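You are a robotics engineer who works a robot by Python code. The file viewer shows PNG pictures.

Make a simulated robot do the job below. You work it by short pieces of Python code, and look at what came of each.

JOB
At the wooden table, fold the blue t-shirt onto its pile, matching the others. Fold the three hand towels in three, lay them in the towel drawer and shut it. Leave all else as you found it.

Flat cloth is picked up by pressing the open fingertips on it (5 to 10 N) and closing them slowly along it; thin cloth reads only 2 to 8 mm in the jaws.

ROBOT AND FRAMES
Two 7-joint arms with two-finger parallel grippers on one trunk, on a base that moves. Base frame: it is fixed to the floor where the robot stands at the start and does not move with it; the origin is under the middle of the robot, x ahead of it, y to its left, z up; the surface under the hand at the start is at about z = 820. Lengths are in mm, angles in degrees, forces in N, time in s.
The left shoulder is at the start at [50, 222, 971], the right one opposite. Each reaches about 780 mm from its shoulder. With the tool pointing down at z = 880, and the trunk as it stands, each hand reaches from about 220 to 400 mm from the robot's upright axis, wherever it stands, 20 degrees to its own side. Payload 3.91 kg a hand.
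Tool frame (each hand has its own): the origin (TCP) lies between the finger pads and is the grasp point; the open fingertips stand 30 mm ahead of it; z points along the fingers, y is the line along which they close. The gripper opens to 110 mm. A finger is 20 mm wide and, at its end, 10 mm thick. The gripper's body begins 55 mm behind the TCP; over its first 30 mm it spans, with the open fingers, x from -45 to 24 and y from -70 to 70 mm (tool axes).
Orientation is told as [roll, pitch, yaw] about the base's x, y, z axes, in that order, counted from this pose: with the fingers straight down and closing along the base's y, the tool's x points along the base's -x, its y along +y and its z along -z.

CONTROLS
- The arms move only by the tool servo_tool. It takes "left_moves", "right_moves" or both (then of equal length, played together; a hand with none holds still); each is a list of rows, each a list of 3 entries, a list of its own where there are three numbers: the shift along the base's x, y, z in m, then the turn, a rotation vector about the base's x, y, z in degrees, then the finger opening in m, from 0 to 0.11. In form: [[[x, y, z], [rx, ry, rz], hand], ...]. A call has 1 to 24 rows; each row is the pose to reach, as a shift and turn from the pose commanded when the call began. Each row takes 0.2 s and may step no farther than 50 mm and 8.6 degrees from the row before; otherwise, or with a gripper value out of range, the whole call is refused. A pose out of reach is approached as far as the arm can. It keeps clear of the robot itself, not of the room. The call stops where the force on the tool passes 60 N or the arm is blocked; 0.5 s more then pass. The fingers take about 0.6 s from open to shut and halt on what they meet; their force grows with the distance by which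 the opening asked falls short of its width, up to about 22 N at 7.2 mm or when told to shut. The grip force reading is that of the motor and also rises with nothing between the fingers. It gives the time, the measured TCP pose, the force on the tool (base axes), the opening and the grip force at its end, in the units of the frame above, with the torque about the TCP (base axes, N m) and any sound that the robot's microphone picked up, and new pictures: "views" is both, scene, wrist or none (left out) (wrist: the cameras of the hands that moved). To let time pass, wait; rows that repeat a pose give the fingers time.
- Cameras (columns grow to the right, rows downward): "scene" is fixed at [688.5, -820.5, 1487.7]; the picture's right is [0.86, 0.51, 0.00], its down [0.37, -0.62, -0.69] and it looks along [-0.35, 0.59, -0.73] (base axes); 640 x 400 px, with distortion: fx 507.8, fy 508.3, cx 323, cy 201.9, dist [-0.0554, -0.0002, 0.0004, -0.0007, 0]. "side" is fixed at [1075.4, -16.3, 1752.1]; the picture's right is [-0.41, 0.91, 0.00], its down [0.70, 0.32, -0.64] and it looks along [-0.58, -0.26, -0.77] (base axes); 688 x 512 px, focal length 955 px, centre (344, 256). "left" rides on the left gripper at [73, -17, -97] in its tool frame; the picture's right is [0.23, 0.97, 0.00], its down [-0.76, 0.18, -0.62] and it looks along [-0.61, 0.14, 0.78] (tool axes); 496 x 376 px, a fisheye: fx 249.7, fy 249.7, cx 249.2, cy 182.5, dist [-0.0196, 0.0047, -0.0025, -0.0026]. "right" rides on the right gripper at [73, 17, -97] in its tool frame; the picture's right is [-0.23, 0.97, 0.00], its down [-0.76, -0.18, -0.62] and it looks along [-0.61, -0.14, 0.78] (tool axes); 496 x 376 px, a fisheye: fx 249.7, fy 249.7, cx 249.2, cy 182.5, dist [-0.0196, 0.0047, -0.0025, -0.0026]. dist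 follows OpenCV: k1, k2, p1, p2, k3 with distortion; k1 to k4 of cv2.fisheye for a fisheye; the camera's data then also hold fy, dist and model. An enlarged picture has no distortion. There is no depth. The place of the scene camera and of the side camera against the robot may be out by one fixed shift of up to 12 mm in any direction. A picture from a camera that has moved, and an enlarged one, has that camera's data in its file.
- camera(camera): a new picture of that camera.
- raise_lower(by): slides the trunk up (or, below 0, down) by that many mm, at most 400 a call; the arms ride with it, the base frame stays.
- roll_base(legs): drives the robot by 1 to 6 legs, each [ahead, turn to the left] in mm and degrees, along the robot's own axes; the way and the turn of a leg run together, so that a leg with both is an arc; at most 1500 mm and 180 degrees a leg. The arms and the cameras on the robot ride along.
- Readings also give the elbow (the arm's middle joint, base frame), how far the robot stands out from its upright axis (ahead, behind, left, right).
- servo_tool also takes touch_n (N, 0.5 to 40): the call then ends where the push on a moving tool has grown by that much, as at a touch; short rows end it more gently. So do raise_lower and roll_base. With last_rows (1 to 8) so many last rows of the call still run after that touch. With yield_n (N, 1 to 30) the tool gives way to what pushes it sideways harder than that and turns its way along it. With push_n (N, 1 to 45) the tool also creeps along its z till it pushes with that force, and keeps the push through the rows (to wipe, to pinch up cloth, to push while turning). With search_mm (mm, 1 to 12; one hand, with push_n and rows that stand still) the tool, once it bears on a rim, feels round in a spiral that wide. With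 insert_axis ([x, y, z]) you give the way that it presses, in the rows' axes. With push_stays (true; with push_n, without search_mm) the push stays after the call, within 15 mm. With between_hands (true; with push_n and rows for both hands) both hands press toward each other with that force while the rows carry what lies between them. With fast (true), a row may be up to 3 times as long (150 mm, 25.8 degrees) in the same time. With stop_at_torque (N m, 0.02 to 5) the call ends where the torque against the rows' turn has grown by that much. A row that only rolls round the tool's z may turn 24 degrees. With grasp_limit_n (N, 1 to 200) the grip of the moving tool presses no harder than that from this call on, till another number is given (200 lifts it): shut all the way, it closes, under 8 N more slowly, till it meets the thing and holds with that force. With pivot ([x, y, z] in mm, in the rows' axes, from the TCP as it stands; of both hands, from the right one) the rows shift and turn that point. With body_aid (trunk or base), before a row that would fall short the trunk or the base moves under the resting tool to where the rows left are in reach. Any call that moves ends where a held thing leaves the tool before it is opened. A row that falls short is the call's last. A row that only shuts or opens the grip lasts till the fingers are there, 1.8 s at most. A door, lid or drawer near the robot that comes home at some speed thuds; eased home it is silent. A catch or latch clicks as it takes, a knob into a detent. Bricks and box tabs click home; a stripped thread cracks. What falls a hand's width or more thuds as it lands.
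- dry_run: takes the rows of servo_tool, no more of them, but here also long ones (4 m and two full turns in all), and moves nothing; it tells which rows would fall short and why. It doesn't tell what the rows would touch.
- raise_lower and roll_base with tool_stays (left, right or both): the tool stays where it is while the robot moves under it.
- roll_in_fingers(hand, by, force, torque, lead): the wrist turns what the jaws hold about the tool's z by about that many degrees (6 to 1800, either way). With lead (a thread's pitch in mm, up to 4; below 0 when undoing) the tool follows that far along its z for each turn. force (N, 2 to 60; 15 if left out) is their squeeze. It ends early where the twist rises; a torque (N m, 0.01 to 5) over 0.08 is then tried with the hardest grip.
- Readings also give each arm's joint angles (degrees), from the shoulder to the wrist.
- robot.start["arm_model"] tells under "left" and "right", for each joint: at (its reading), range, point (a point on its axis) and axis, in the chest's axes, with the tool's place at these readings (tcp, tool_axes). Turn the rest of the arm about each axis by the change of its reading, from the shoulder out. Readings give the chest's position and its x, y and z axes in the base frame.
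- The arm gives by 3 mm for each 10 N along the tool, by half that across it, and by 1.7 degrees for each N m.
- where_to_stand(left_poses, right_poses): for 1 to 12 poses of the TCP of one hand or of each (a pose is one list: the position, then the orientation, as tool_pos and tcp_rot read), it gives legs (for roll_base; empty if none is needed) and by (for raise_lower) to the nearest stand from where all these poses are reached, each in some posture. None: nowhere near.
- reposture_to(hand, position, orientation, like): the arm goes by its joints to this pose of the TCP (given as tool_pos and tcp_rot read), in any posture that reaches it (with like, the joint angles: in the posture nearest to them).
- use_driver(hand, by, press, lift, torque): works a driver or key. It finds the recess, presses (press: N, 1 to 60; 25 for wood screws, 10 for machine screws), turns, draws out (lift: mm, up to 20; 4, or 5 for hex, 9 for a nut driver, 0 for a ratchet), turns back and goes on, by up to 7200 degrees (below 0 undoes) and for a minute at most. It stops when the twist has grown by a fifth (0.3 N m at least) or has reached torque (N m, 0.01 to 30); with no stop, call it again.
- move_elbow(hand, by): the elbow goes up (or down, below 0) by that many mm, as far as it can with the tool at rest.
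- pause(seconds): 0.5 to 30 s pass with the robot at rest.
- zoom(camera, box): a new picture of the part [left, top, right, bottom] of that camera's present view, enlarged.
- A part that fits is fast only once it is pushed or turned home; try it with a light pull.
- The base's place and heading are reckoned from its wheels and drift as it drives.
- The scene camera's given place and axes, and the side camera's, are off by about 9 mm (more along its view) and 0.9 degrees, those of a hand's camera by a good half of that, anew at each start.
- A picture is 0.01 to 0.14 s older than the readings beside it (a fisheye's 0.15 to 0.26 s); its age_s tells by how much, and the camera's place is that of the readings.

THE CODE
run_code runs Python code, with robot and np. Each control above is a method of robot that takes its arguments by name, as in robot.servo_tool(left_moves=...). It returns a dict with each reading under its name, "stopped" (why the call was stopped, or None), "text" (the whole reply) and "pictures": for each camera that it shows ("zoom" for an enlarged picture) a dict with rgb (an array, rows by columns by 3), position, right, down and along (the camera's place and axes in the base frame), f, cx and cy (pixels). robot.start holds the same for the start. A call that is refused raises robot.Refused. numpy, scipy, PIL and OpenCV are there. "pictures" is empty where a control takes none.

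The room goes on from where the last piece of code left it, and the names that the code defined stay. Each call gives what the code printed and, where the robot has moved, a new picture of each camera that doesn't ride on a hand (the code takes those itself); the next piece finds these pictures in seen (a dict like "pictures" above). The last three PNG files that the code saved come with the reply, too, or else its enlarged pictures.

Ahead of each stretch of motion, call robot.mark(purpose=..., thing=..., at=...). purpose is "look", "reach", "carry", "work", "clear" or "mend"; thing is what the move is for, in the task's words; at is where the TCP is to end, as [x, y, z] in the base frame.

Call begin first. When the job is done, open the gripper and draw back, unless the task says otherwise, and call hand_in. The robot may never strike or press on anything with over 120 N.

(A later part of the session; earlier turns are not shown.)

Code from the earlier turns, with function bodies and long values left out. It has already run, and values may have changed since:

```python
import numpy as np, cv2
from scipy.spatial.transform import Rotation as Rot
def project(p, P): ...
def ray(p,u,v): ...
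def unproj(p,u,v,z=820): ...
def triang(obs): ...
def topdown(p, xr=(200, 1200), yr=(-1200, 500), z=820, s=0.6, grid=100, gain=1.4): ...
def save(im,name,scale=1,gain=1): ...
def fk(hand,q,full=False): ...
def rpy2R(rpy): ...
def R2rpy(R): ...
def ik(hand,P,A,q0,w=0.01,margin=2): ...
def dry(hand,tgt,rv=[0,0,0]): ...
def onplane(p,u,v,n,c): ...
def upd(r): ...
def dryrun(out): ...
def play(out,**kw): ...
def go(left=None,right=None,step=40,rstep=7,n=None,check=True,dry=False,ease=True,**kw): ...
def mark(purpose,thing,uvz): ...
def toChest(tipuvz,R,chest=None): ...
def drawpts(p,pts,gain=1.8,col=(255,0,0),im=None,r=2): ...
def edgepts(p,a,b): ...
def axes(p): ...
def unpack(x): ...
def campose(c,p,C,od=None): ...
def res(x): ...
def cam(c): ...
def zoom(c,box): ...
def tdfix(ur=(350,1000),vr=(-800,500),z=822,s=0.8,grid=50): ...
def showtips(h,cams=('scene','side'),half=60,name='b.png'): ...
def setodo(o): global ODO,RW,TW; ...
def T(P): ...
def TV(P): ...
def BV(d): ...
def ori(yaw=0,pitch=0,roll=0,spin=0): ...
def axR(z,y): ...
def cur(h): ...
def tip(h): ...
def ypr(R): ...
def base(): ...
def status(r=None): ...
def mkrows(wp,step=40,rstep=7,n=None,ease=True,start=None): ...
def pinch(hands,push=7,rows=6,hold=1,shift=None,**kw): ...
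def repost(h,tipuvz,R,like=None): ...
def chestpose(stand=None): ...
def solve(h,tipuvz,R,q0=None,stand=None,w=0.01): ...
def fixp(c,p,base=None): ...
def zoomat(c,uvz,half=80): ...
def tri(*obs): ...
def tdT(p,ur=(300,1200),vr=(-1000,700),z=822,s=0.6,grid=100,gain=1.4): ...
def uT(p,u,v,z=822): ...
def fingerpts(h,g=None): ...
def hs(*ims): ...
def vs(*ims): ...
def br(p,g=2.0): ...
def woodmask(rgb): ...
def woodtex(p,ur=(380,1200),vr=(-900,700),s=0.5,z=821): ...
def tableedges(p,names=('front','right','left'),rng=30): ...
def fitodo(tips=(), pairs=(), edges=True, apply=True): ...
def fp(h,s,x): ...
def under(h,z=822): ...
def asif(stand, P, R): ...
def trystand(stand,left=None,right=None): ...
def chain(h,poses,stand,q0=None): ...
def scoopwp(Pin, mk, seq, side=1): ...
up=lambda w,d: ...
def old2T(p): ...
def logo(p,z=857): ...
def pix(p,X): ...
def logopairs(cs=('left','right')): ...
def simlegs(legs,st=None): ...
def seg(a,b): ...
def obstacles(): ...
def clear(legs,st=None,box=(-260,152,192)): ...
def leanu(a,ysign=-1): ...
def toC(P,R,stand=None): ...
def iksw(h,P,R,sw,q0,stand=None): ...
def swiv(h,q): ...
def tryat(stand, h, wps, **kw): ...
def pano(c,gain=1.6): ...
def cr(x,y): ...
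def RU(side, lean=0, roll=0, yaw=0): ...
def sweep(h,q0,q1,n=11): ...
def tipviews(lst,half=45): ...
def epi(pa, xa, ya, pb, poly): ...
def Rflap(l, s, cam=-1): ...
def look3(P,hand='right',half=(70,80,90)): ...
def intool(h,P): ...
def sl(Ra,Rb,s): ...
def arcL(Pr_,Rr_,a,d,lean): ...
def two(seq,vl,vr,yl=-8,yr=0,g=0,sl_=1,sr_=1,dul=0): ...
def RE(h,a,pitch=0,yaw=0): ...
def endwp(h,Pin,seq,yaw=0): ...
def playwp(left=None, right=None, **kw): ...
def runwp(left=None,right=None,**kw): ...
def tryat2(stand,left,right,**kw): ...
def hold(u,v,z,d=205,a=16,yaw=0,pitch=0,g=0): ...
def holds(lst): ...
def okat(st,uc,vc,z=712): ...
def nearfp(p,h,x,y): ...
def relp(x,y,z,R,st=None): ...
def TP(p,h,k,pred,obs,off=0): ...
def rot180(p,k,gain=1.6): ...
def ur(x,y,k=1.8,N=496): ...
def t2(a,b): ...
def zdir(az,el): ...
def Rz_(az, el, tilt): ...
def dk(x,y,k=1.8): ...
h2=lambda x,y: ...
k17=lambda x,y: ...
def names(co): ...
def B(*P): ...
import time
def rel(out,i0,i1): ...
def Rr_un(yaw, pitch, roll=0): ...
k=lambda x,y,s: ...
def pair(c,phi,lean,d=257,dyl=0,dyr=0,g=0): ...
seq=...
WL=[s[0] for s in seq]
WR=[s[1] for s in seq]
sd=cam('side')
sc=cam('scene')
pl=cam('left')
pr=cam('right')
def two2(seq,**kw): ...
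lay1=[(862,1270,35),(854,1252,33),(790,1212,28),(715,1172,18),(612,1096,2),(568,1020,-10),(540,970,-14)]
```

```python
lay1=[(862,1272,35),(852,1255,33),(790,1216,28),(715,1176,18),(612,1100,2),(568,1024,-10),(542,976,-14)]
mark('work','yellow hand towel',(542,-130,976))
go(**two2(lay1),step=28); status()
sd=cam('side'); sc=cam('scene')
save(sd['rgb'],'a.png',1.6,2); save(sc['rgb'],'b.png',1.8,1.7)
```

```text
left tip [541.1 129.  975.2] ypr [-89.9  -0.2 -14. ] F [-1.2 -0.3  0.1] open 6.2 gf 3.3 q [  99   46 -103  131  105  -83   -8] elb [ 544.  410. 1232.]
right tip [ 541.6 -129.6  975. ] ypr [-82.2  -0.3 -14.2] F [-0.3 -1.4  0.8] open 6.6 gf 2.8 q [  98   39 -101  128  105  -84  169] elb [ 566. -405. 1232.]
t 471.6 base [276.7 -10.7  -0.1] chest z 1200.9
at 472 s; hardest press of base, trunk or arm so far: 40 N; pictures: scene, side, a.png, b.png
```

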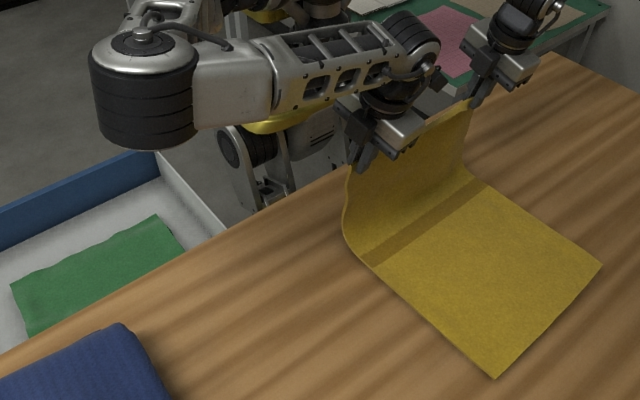

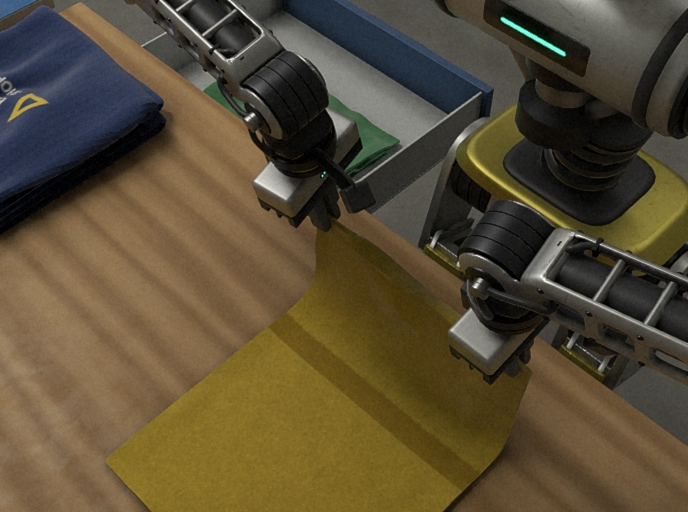

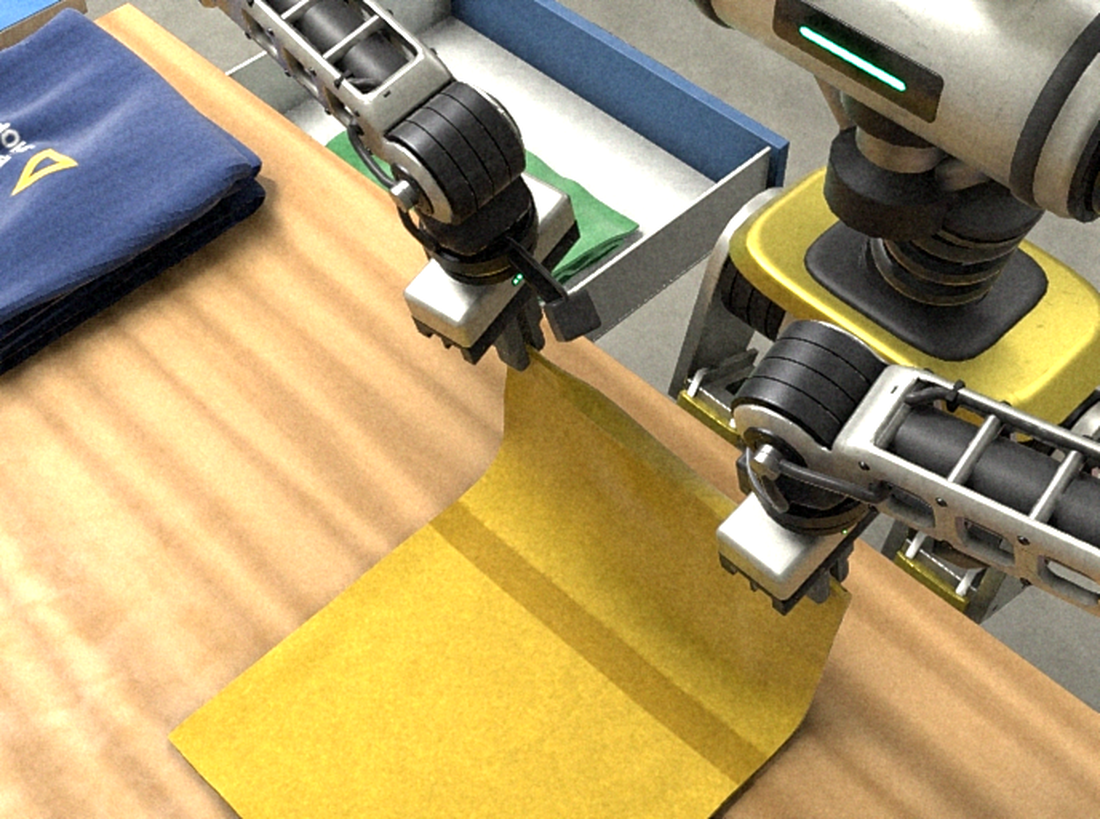

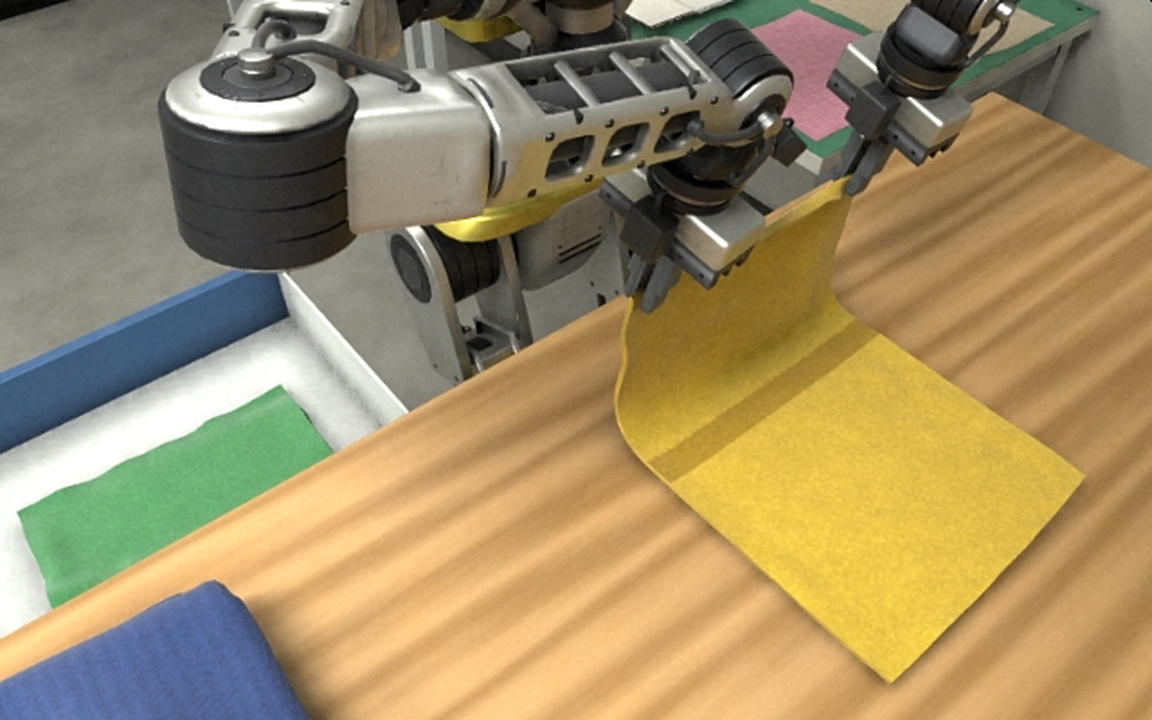

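```python
for p in [(891,682),(1084,476),(985,582),(668,481),(648,462),(878,333),(855,319)]: print('sc',p,np.round(uT(sc,*k(*p,1.8),824)))
for p in [(168,737),(430,523),(457,500),(738,785),(768,758)]: print('sd',p,np.round(uT(sd,*k(*p,1.6),824)))
```

```text
sc (891, 682) [ 858. -145.  824.]
sc (1084, 476) [846. 149. 824.]
sc (985, 582) [852. -16. 824.]
sc (668, 481) [ 615. -152.  824.]
sc (648, 462) [ 588. -152.  824.]
sc (878, 333) [610. 145. 824.]
sc (855, 319) [581. 143. 824.]
sd (168, 737) [ 857. -147.  824.]
sd (430, 523) [ 617. -155.  824.]
sd (457, 500) [ 589. -156.  824.]
sd (738, 785) [613. 142. 824.]
sd (768, 758) [584. 143. 824.]
at 472 s; hardest press of base, trunk or arm so far: 40 N; pictures: none, as the robot has not moved
```

```python
f1=[(543,956,-16),(571,940,-17),(611,914,-19),(643,876,-20),(658,841,-18)]
mark('work','yellow hand towel',(658,-130,841))
go(**two(f1,127,-132,yl=0,yr=7,sl_=-1,sr_=-1,dul=-7),step=22); status()
sd=zoomat('side',(640,0,830),200); sc=zoomat('scene',(660,0,830),130)
save(sd['rgb'],'a.png',1.6,2); save(sc['rgb'],'b.png',1.8,1.7)
```

```text
left tip [651.6 126.7 841.7] ypr [-90.3  -0.1 -17.9] F [-0.1 -1.2 -0.3] open 6.2 gf 3.5 q [  82   33 -108   94   98  -77  -32] elb [ 583.  356. 1160.]
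right tip [ 657.8 -132.   841.8] ypr [-83.1   0.2 -18.1] F [-1.8  0.4 -0.2] open 6.6 gf 2.3 q [  82   28 -108   90   98  -79  143] elb [ 593. -357. 1158.]
t 474.9 base [276.7 -10.7  -0.1] chest z 1201.0
at 475 s; hardest press of base, trunk or arm so far: 40 N; pictures: scene, side, a.png, b.png
```

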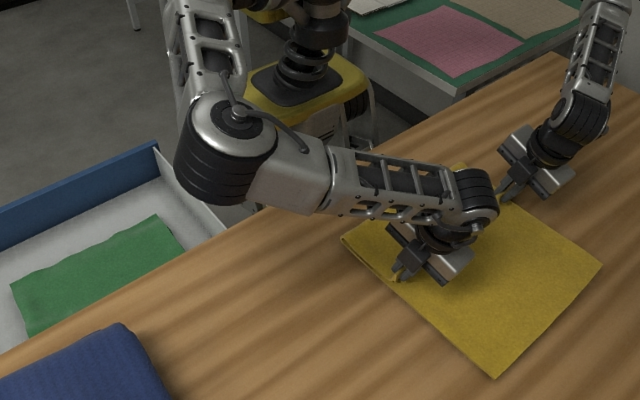

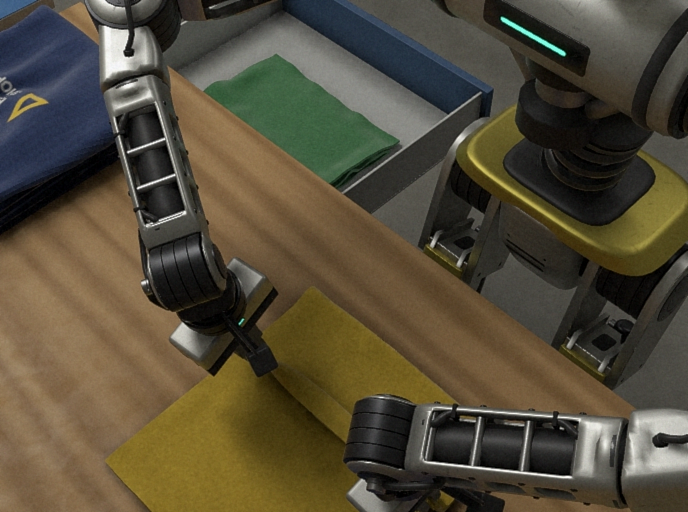

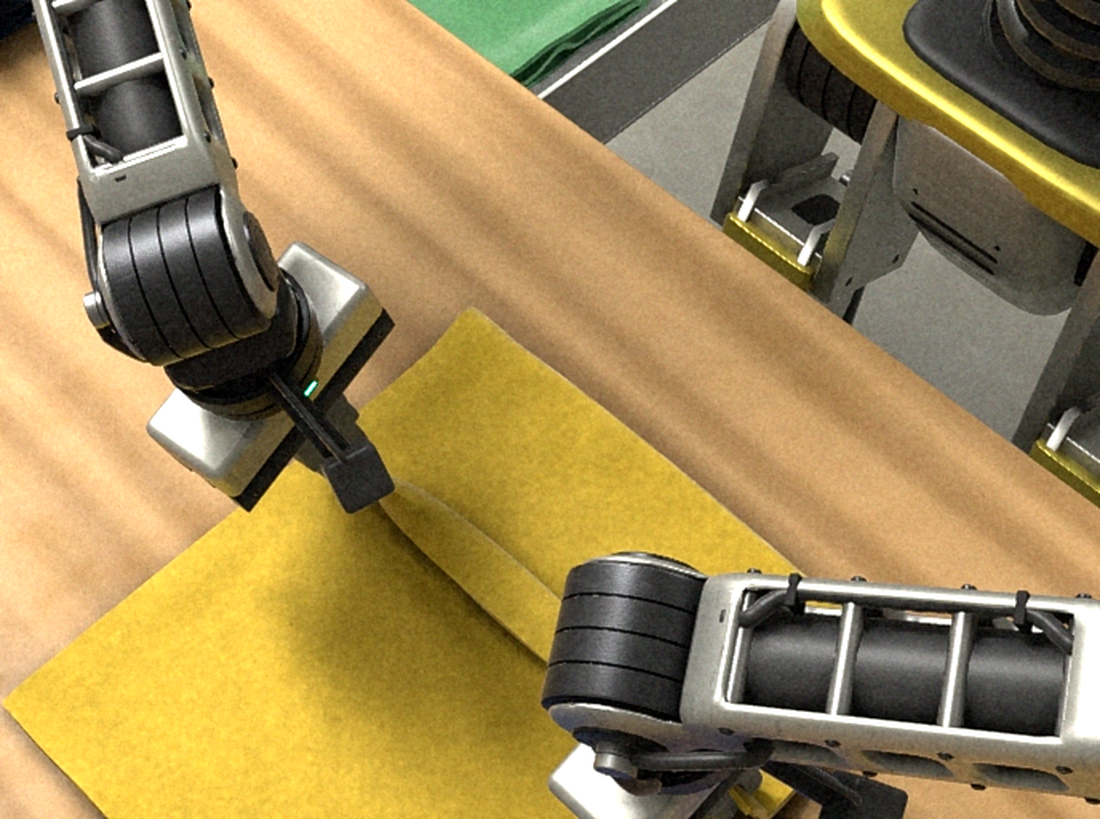

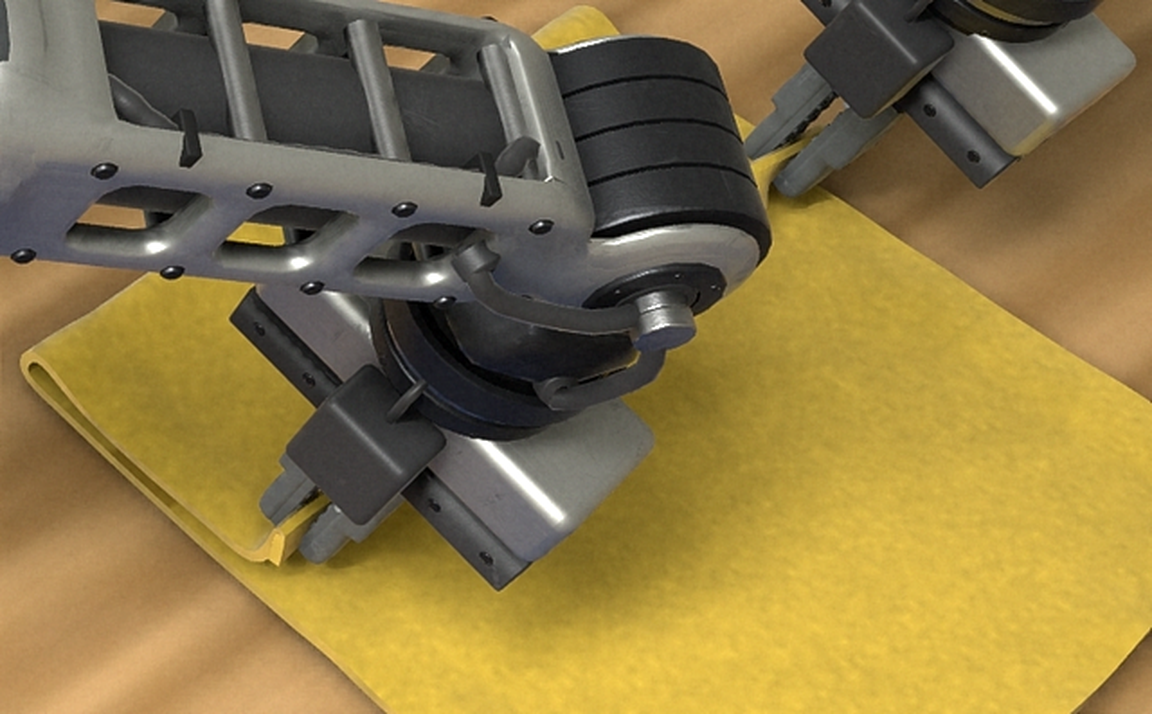

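```python
for p in [(21,360),(140,279),(585,7)]: print('sc',p,np.round(uT(sc,*k(*p,1.8),830)))
for p in [(473,308),(600,400),(700,480),(795,570)]: print('sd',p,np.round(uT(sd,*k(*p,1.6),832)))
for p in [(380,500),(470,595),(545,660)]: print('edge',p,np.round(uT(sd,*k(*p,1.6),830)))
```

```text
sc (21, 360) [ 542. -156.  830.]
sc (140, 279) [539. -97. 830.]
sc (585, 7) [540. 148. 830.]
sd (473, 308) [ 543. -157.  832.]
sd (600, 400) [537. -68. 832.]
sd (700, 480) [536.   2. 832.]
sd (795, 570) [542.  70. 832.]
edge (380, 500) [ 658. -103.  830.]
edge (470, 595) [663. -32. 830.]
edge (545, 660) [662.  18. 830.]
at 475 s; hardest press of base, trunk or arm so far: 40 N; pictures: none, as the robot has not moved
```

```python
mark('reach','yellow hand towel',(845,-127,822))
runwp(**two([(664,840,-17,18),(671,840,-15,32),(676,843,-13,42),(680,856,-11,42)],127,-132,yl=0,yr=6,sl_=-1,sr_=-1,dul=-7))
RL=RU(-1,-4.6,0,2.3); RR=RU(-1,-4.6,0,2.3)
go(left=[((720,128,882),RU(-1,-8),41),((795,129,876),RL,40),((833,130,850),RL,40)],right=[((728,-130,882),RU(-1,-8,0,4),41),((805,-128,876),RR,40),((844,-126,850),RR,40)],step=40); status()
sd=cam('side'); sc=cam('scene'); zl=zoomat('left',(840,135,822),70); zr=zoomat('right',(850,-130,822),70)
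save(sd['rgb'],'a.png',1.6,2); save(sc['rgb'],'b.png',1.8,1.7); save(np.hstack([zl['rgb'],zr['rgb']]),'c.png',1.5,1.5)
```

```text
left tip [832.9 128.8 850.5] ypr [-87.9   0.1  -4.9] F [-1.7 -0.6  1.1] open 41.7 gf 0.2 q [  82   15 -104   50   97  -77  -54] elb [ 614.  270. 1154.]
right tip [ 843.4 -126.1  850.5] ypr [-87.6   0.3  -4.8] F [-1.2 -0.7  1.7] open 41.7 gf 0.0 q [  80    8 -102   40   97  -78  119] elb [ 617. -257. 1148.]
t 477.8 base [276.7 -10.7  -0.1] chest z 1201.7
at 478 s; hardest press of base, trunk or arm so far: 40 N; pictures: scene, side, a.png, b.png, c.png
```

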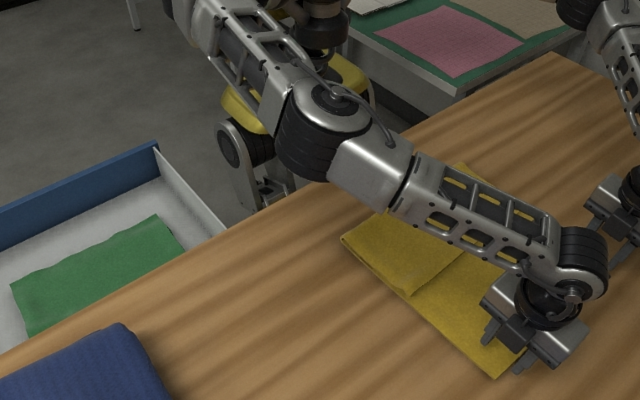

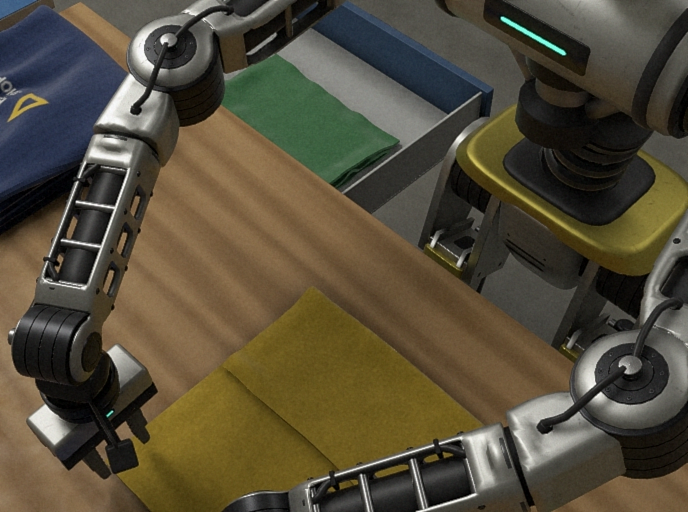

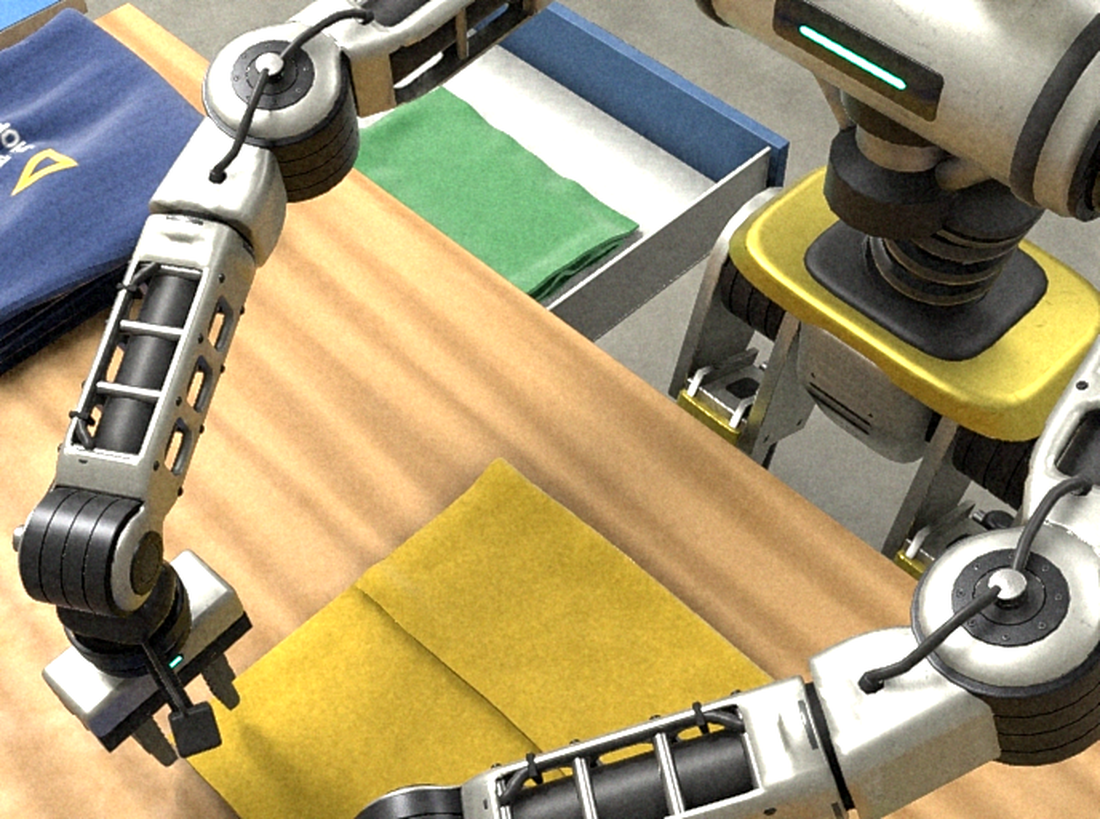

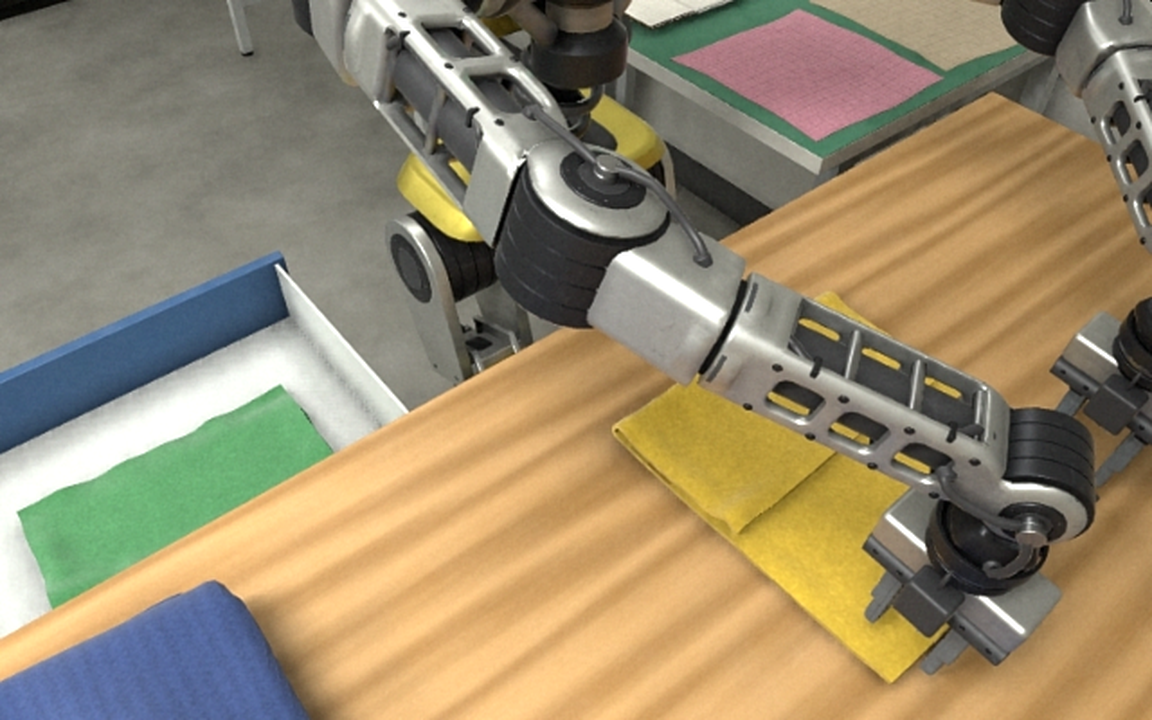

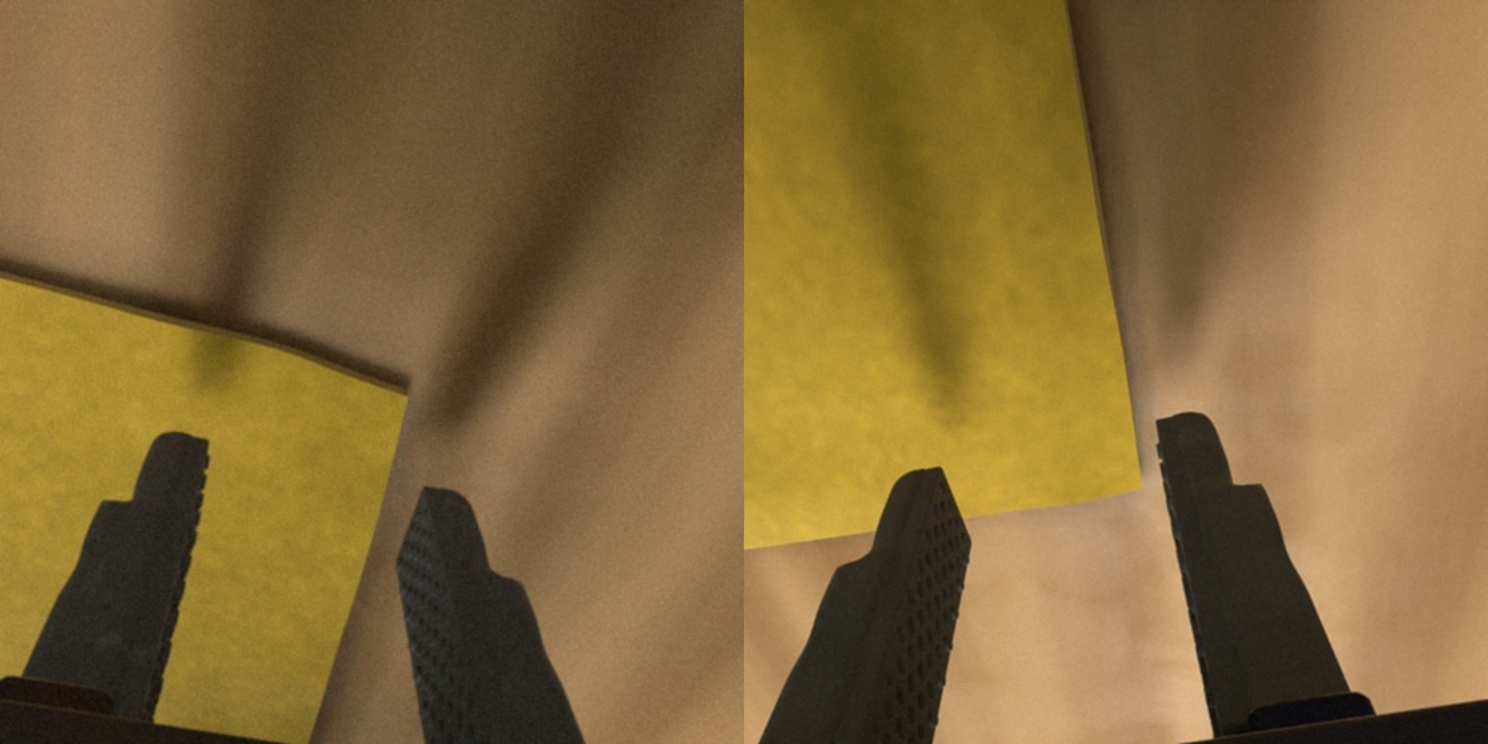

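```python
for p in [(408,393),(380,500),(312,740),(285,350)]: print('L',np.round(uT(zl,*k(*p,1.5),824),1))
for p in [(1141,488),(1115,320),(1067,0),(980,515)]: print('R',np.round(uT(zr,*k(p[0]-744,p[1],1.5),824),1))
for p in [(357,584),(440,660),(535,748)]: print('edge',np.round(uT(sd,*k(*p,1.6),828)))
print(np.round(uT(sc,*k(738,533,1.8),828)))
pl=cam('left'); save(pl['rgb'],'a.png',2,1.5)
```

```text
L [848.3 148.2 824. ]
L [850.9 121.2 824. ]
L [857.8  33.5 824. ]
L [819.9 149.3 824. ]
R [ 857.1 -146.7  824. ]
R [ 857.  -105.1  824. ]
R [857.1 -52.9 824. ]
R [ 815.  -148.9  824. ]
edge [ 691. -149.  828.]
edge [690. -62. 828.]
edge [690.  31. 828.]
[ 693. -144.  828.]
at 478 s; hardest press of base, trunk or arm so far: 40 N; pictures: a.png
```

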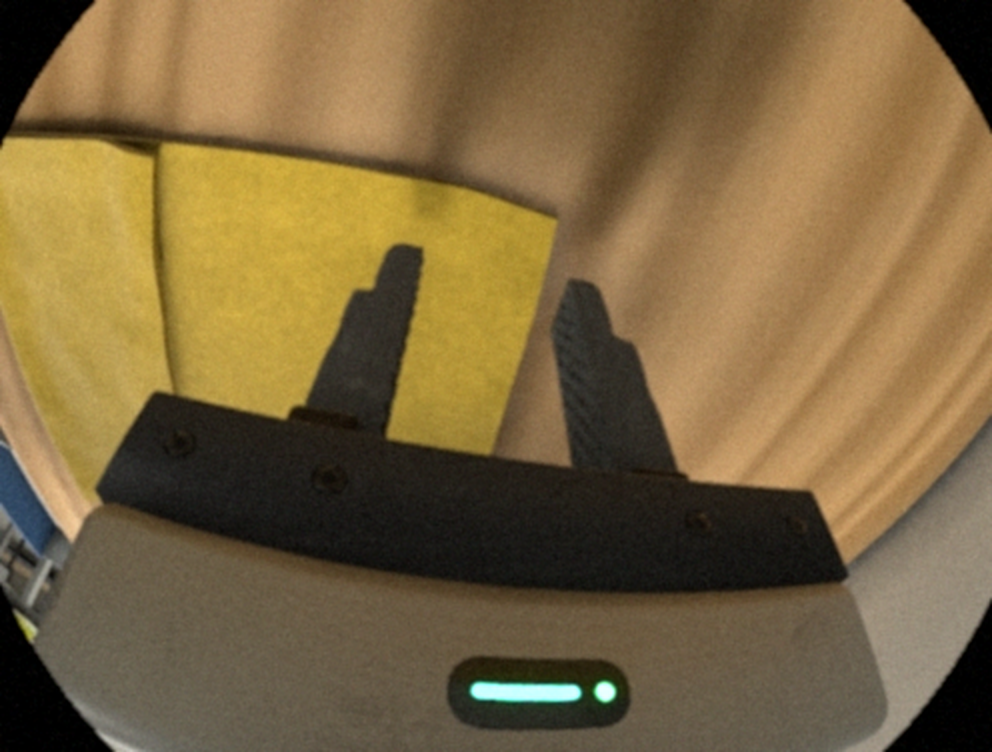

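```python
go(left=[((836.5,129,822),RL,40)],right=[((844,-127.5,822),RR,40)],step=14); status()
sh=np.array([-18,-0.5,1.])
pinch(['left','right'],push=6,rows=6,shift={'left':sh,'right':sh}); status()
zl=zoomat('left',tip('left'),70); zr=zoomat('right',tip('right'),70)
save(np.hstack([zl['rgb'],zr['rgb']]),'c.png',1.5,1.7)
```

```text
left tip [836.6 129.9 822.9] ypr [-87.4  -0.3  -4.4] F [-0.8 -0.4  2.1] open 42.1 gf 0.5 q [  78   13 -103   44   96  -74  -56] elb [ 613.  259. 1137.]
right tip [ 844.7 -127.6  822.9] ypr [-87.7  -0.3  -4.1] F [-0.6 -0.4  2.2] open 41.7 gf 0.0 q [  77    6 -103   35   96  -75  117] elb [ 614. -246. 1132.]
t 479.1 base [276.7 -10.7  -0.1] chest z 1201.8
left tip [820.1 129.1 823.2] ypr [-87.2   0.   -3.8] F [1.6 0.9 5.7] open 7.4 gf 3.0 q [  79   17 -104   54   94  -73  -50] elb [ 609.  281. 1141.]
right tip [ 826.9 -128.   823.5] ypr [-87.6  -0.2  -4. ] F [ 1.8 -0.5  5.8] open 7.0 gf 3.7 q [  78   11 -103   47   94  -74  124] elb [ 613. -273. 1136.]
t 480.9 base [276.7 -10.7  -0.1] chest z 1201.7
at 481 s; hardest press of base, trunk or arm so far: 40 N; pictures: scene, side, c.png
```

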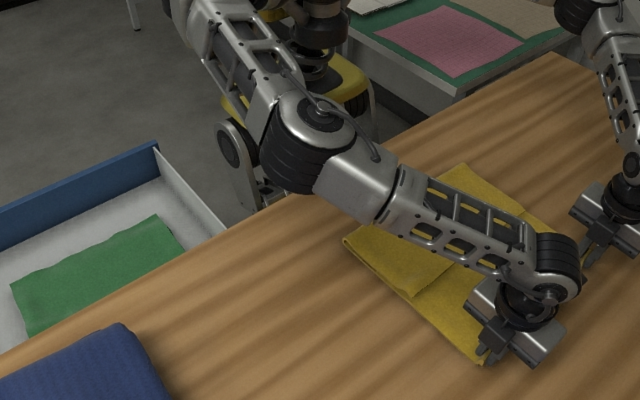

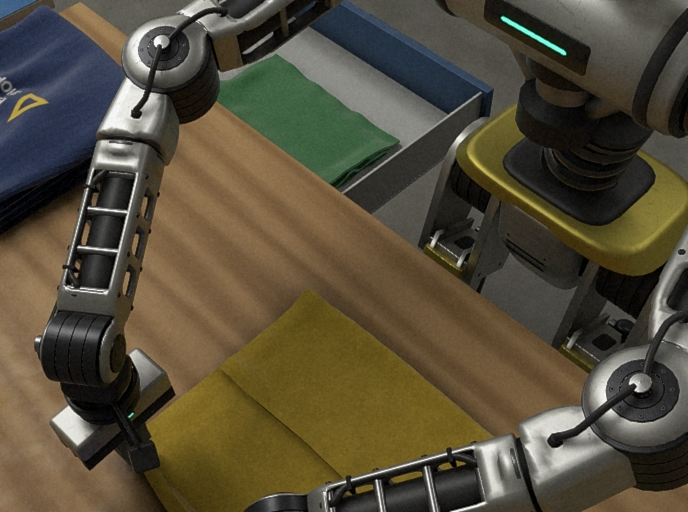

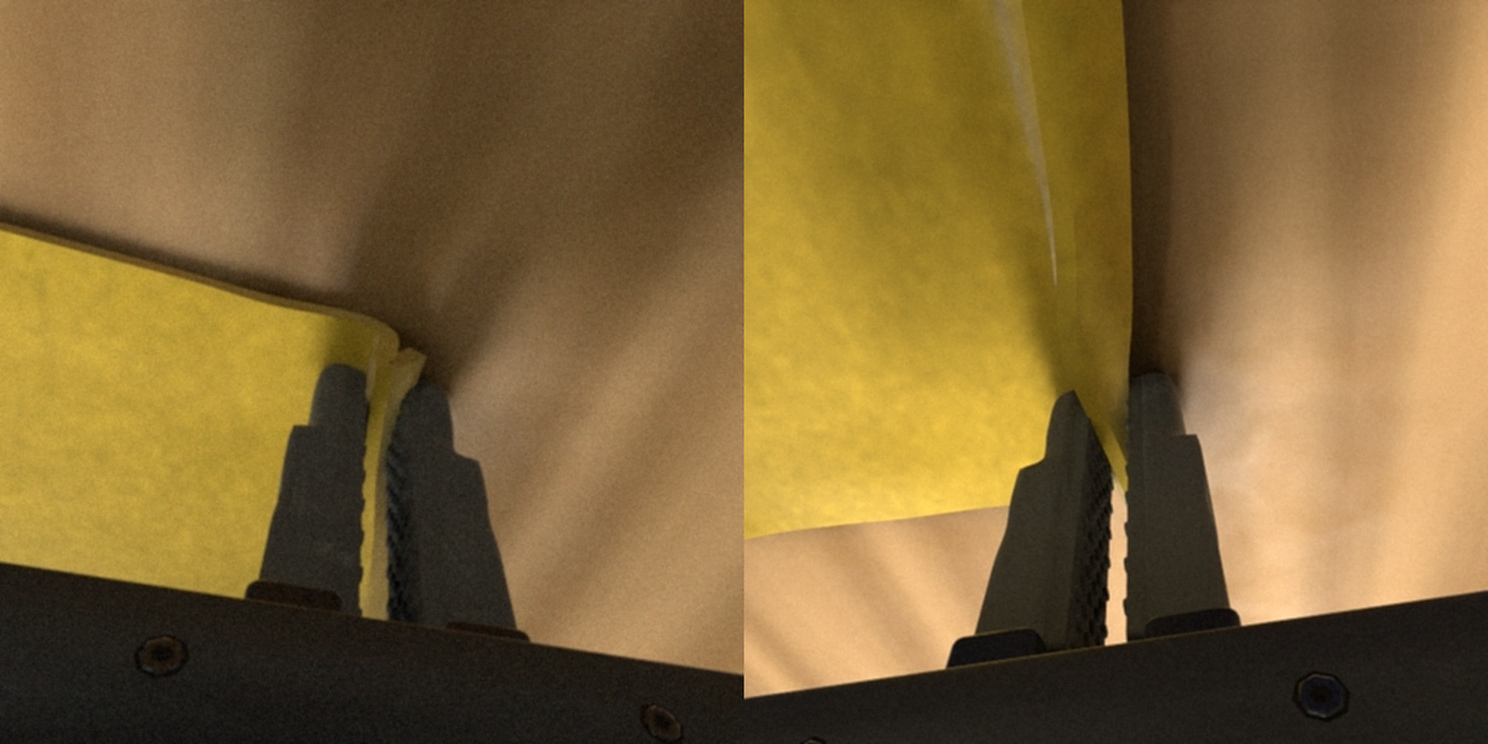

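```python
f2=[(816,850,-4),(782,897,0),(727,929,5),(666,921,10),(618,886,14),(590,848,16)]
WL=[((u-4+6*i/5,129-3*i/5,z),RU(-1,a,0,1),0) for i,(u,z,a) in enumerate(f2)]
WR=[((u+3-4*i/5,-128-4*i/5,z),RU(-1,a,0,2+i),0) for i,(u,z,a) in enumerate(f2)]
mark('work','yellow hand towel',WR[-1][0])
go(left=WL,right=WR,step=26); status()
sd=zoomat('side',(620,0,830),170); sc=zoomat('scene',(620,0,830),120)
save(sd['rgb'],'a.png',1.6,2); save(sc['rgb'],'b.png',1.8,1.7)
```

```text
left tip [589.6 125.7 845.3] ypr [-89.   -0.1  15.5] F [-1.5 -0.6  0.2] open 4.7 gf 22.6 q [  81   42 -117  134   45  -75   14] elb [ 555.  396. 1155.]
right tip [ 588.5 -132.1  845.7] ypr [-83.    0.1  15.9] F [-0.9 -0.5  1.6] open 6.6 gf 2.5 q [ 54  44 -89 134  39 -88 172] elb [ 508. -427. 1067.]
t 484.0 base [276.7 -10.7  -0.1] chest z 1199.9
at 484 s; hardest press of base, trunk or arm so far: 40 N; pictures: scene, side, a.png, b.png
```

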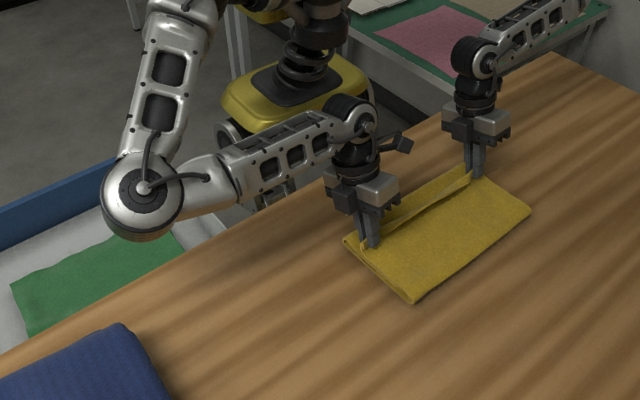

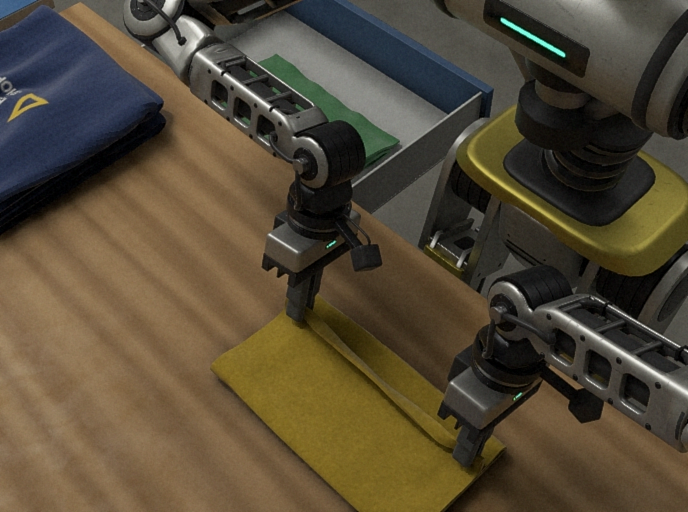

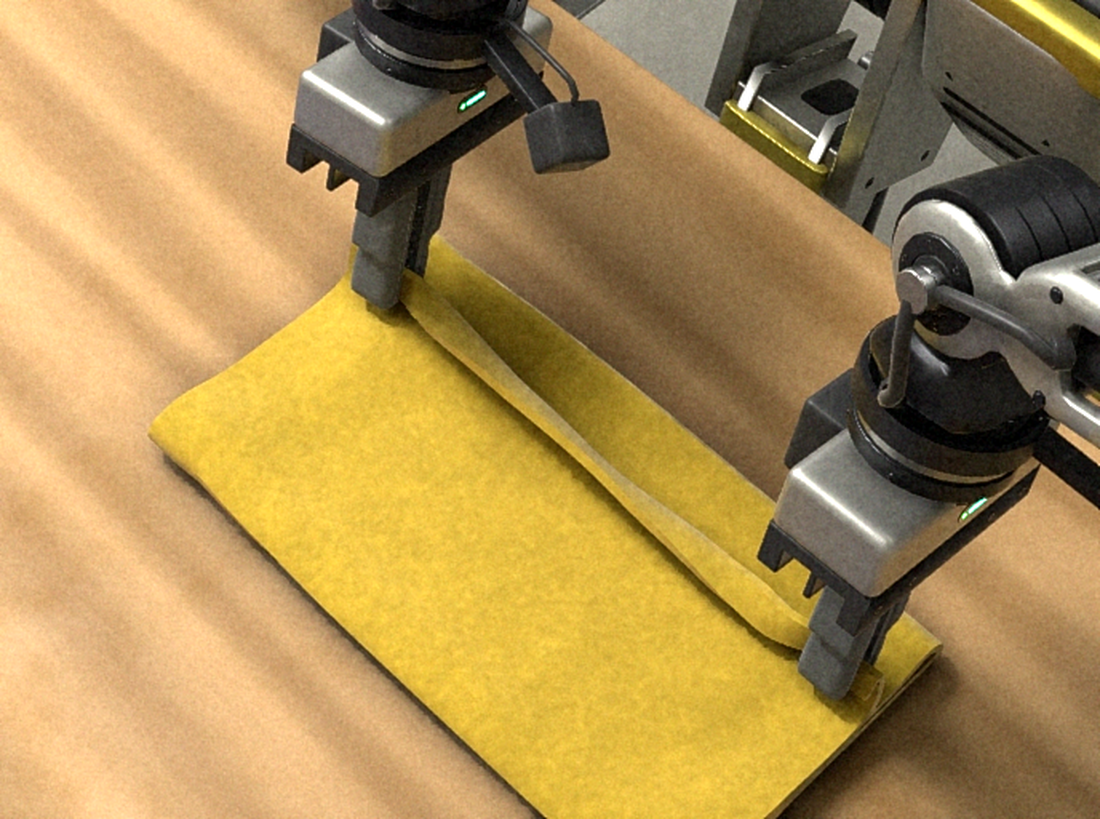

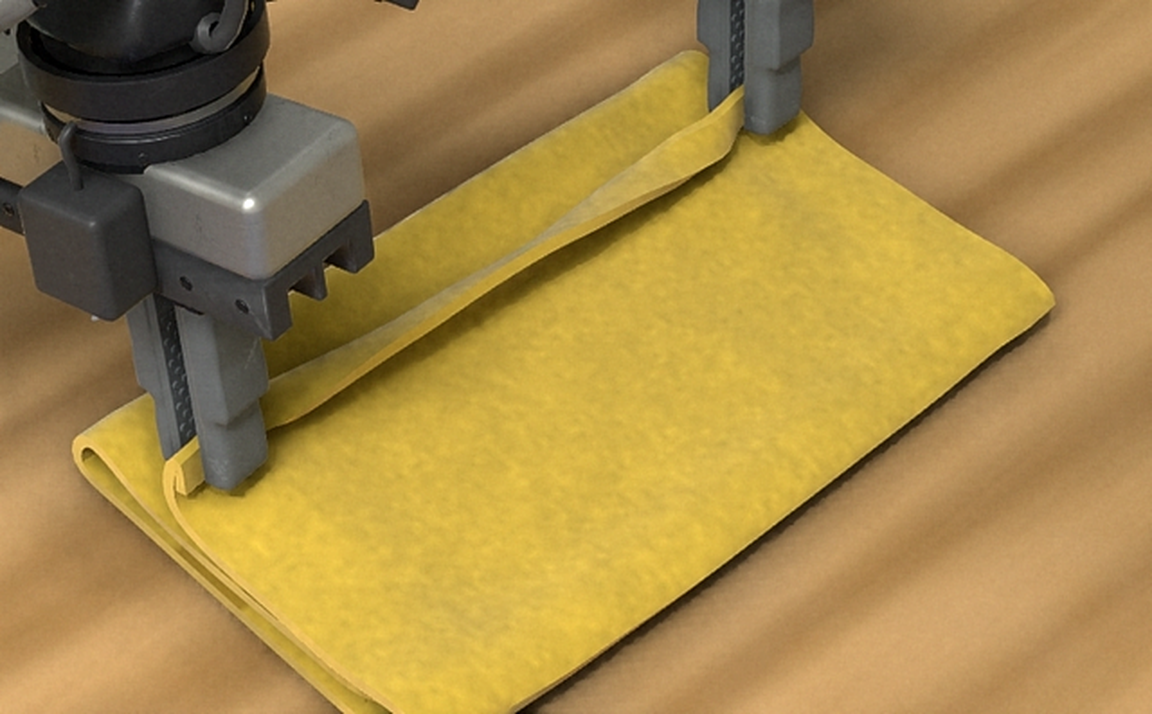

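```python
mark('clear','yellow hand towel',(560,-132,880))
runwp(**two([(584,847,16,18),(575,849,15,34),(567,856,13,36),(558,868,10,38),(556,884,7,42)],126,-132,yl=2,yr=10,sl_=-1,sr_=-1,dul=1)); status()
sd=zoomat('side',(620,0,830),170); sc=zoomat('scene',(620,0,830),120)
save(sd['rgb'],'a.png',1.6,2); save(sc['rgb'],'b.png',1.8,1.7)
```

```text
left tip [557.9 126.6 884.1] ypr [-88.1  -0.1   7.1] F [-0.3 -0.  -1.2] open 42.5 gf 0.0 q [  86   44 -112  139   62  -78   12] elb [ 551.  404. 1177.]
right tip [ 556.4 -132.   884.4] ypr [-80.    0.1   7.1] F [-1.  -0.5  0.6] open 41.7 gf 0.0 q [ 55  43 -80 138  55 -97 169] elb [ 514. -424. 1070.]
t 485.7 base [276.7 -10.7  -0.1] chest z 1200.6
at 486 s; hardest press of base, trunk or arm so far: 40 N; pictures: scene, side, a.png, b.png
```

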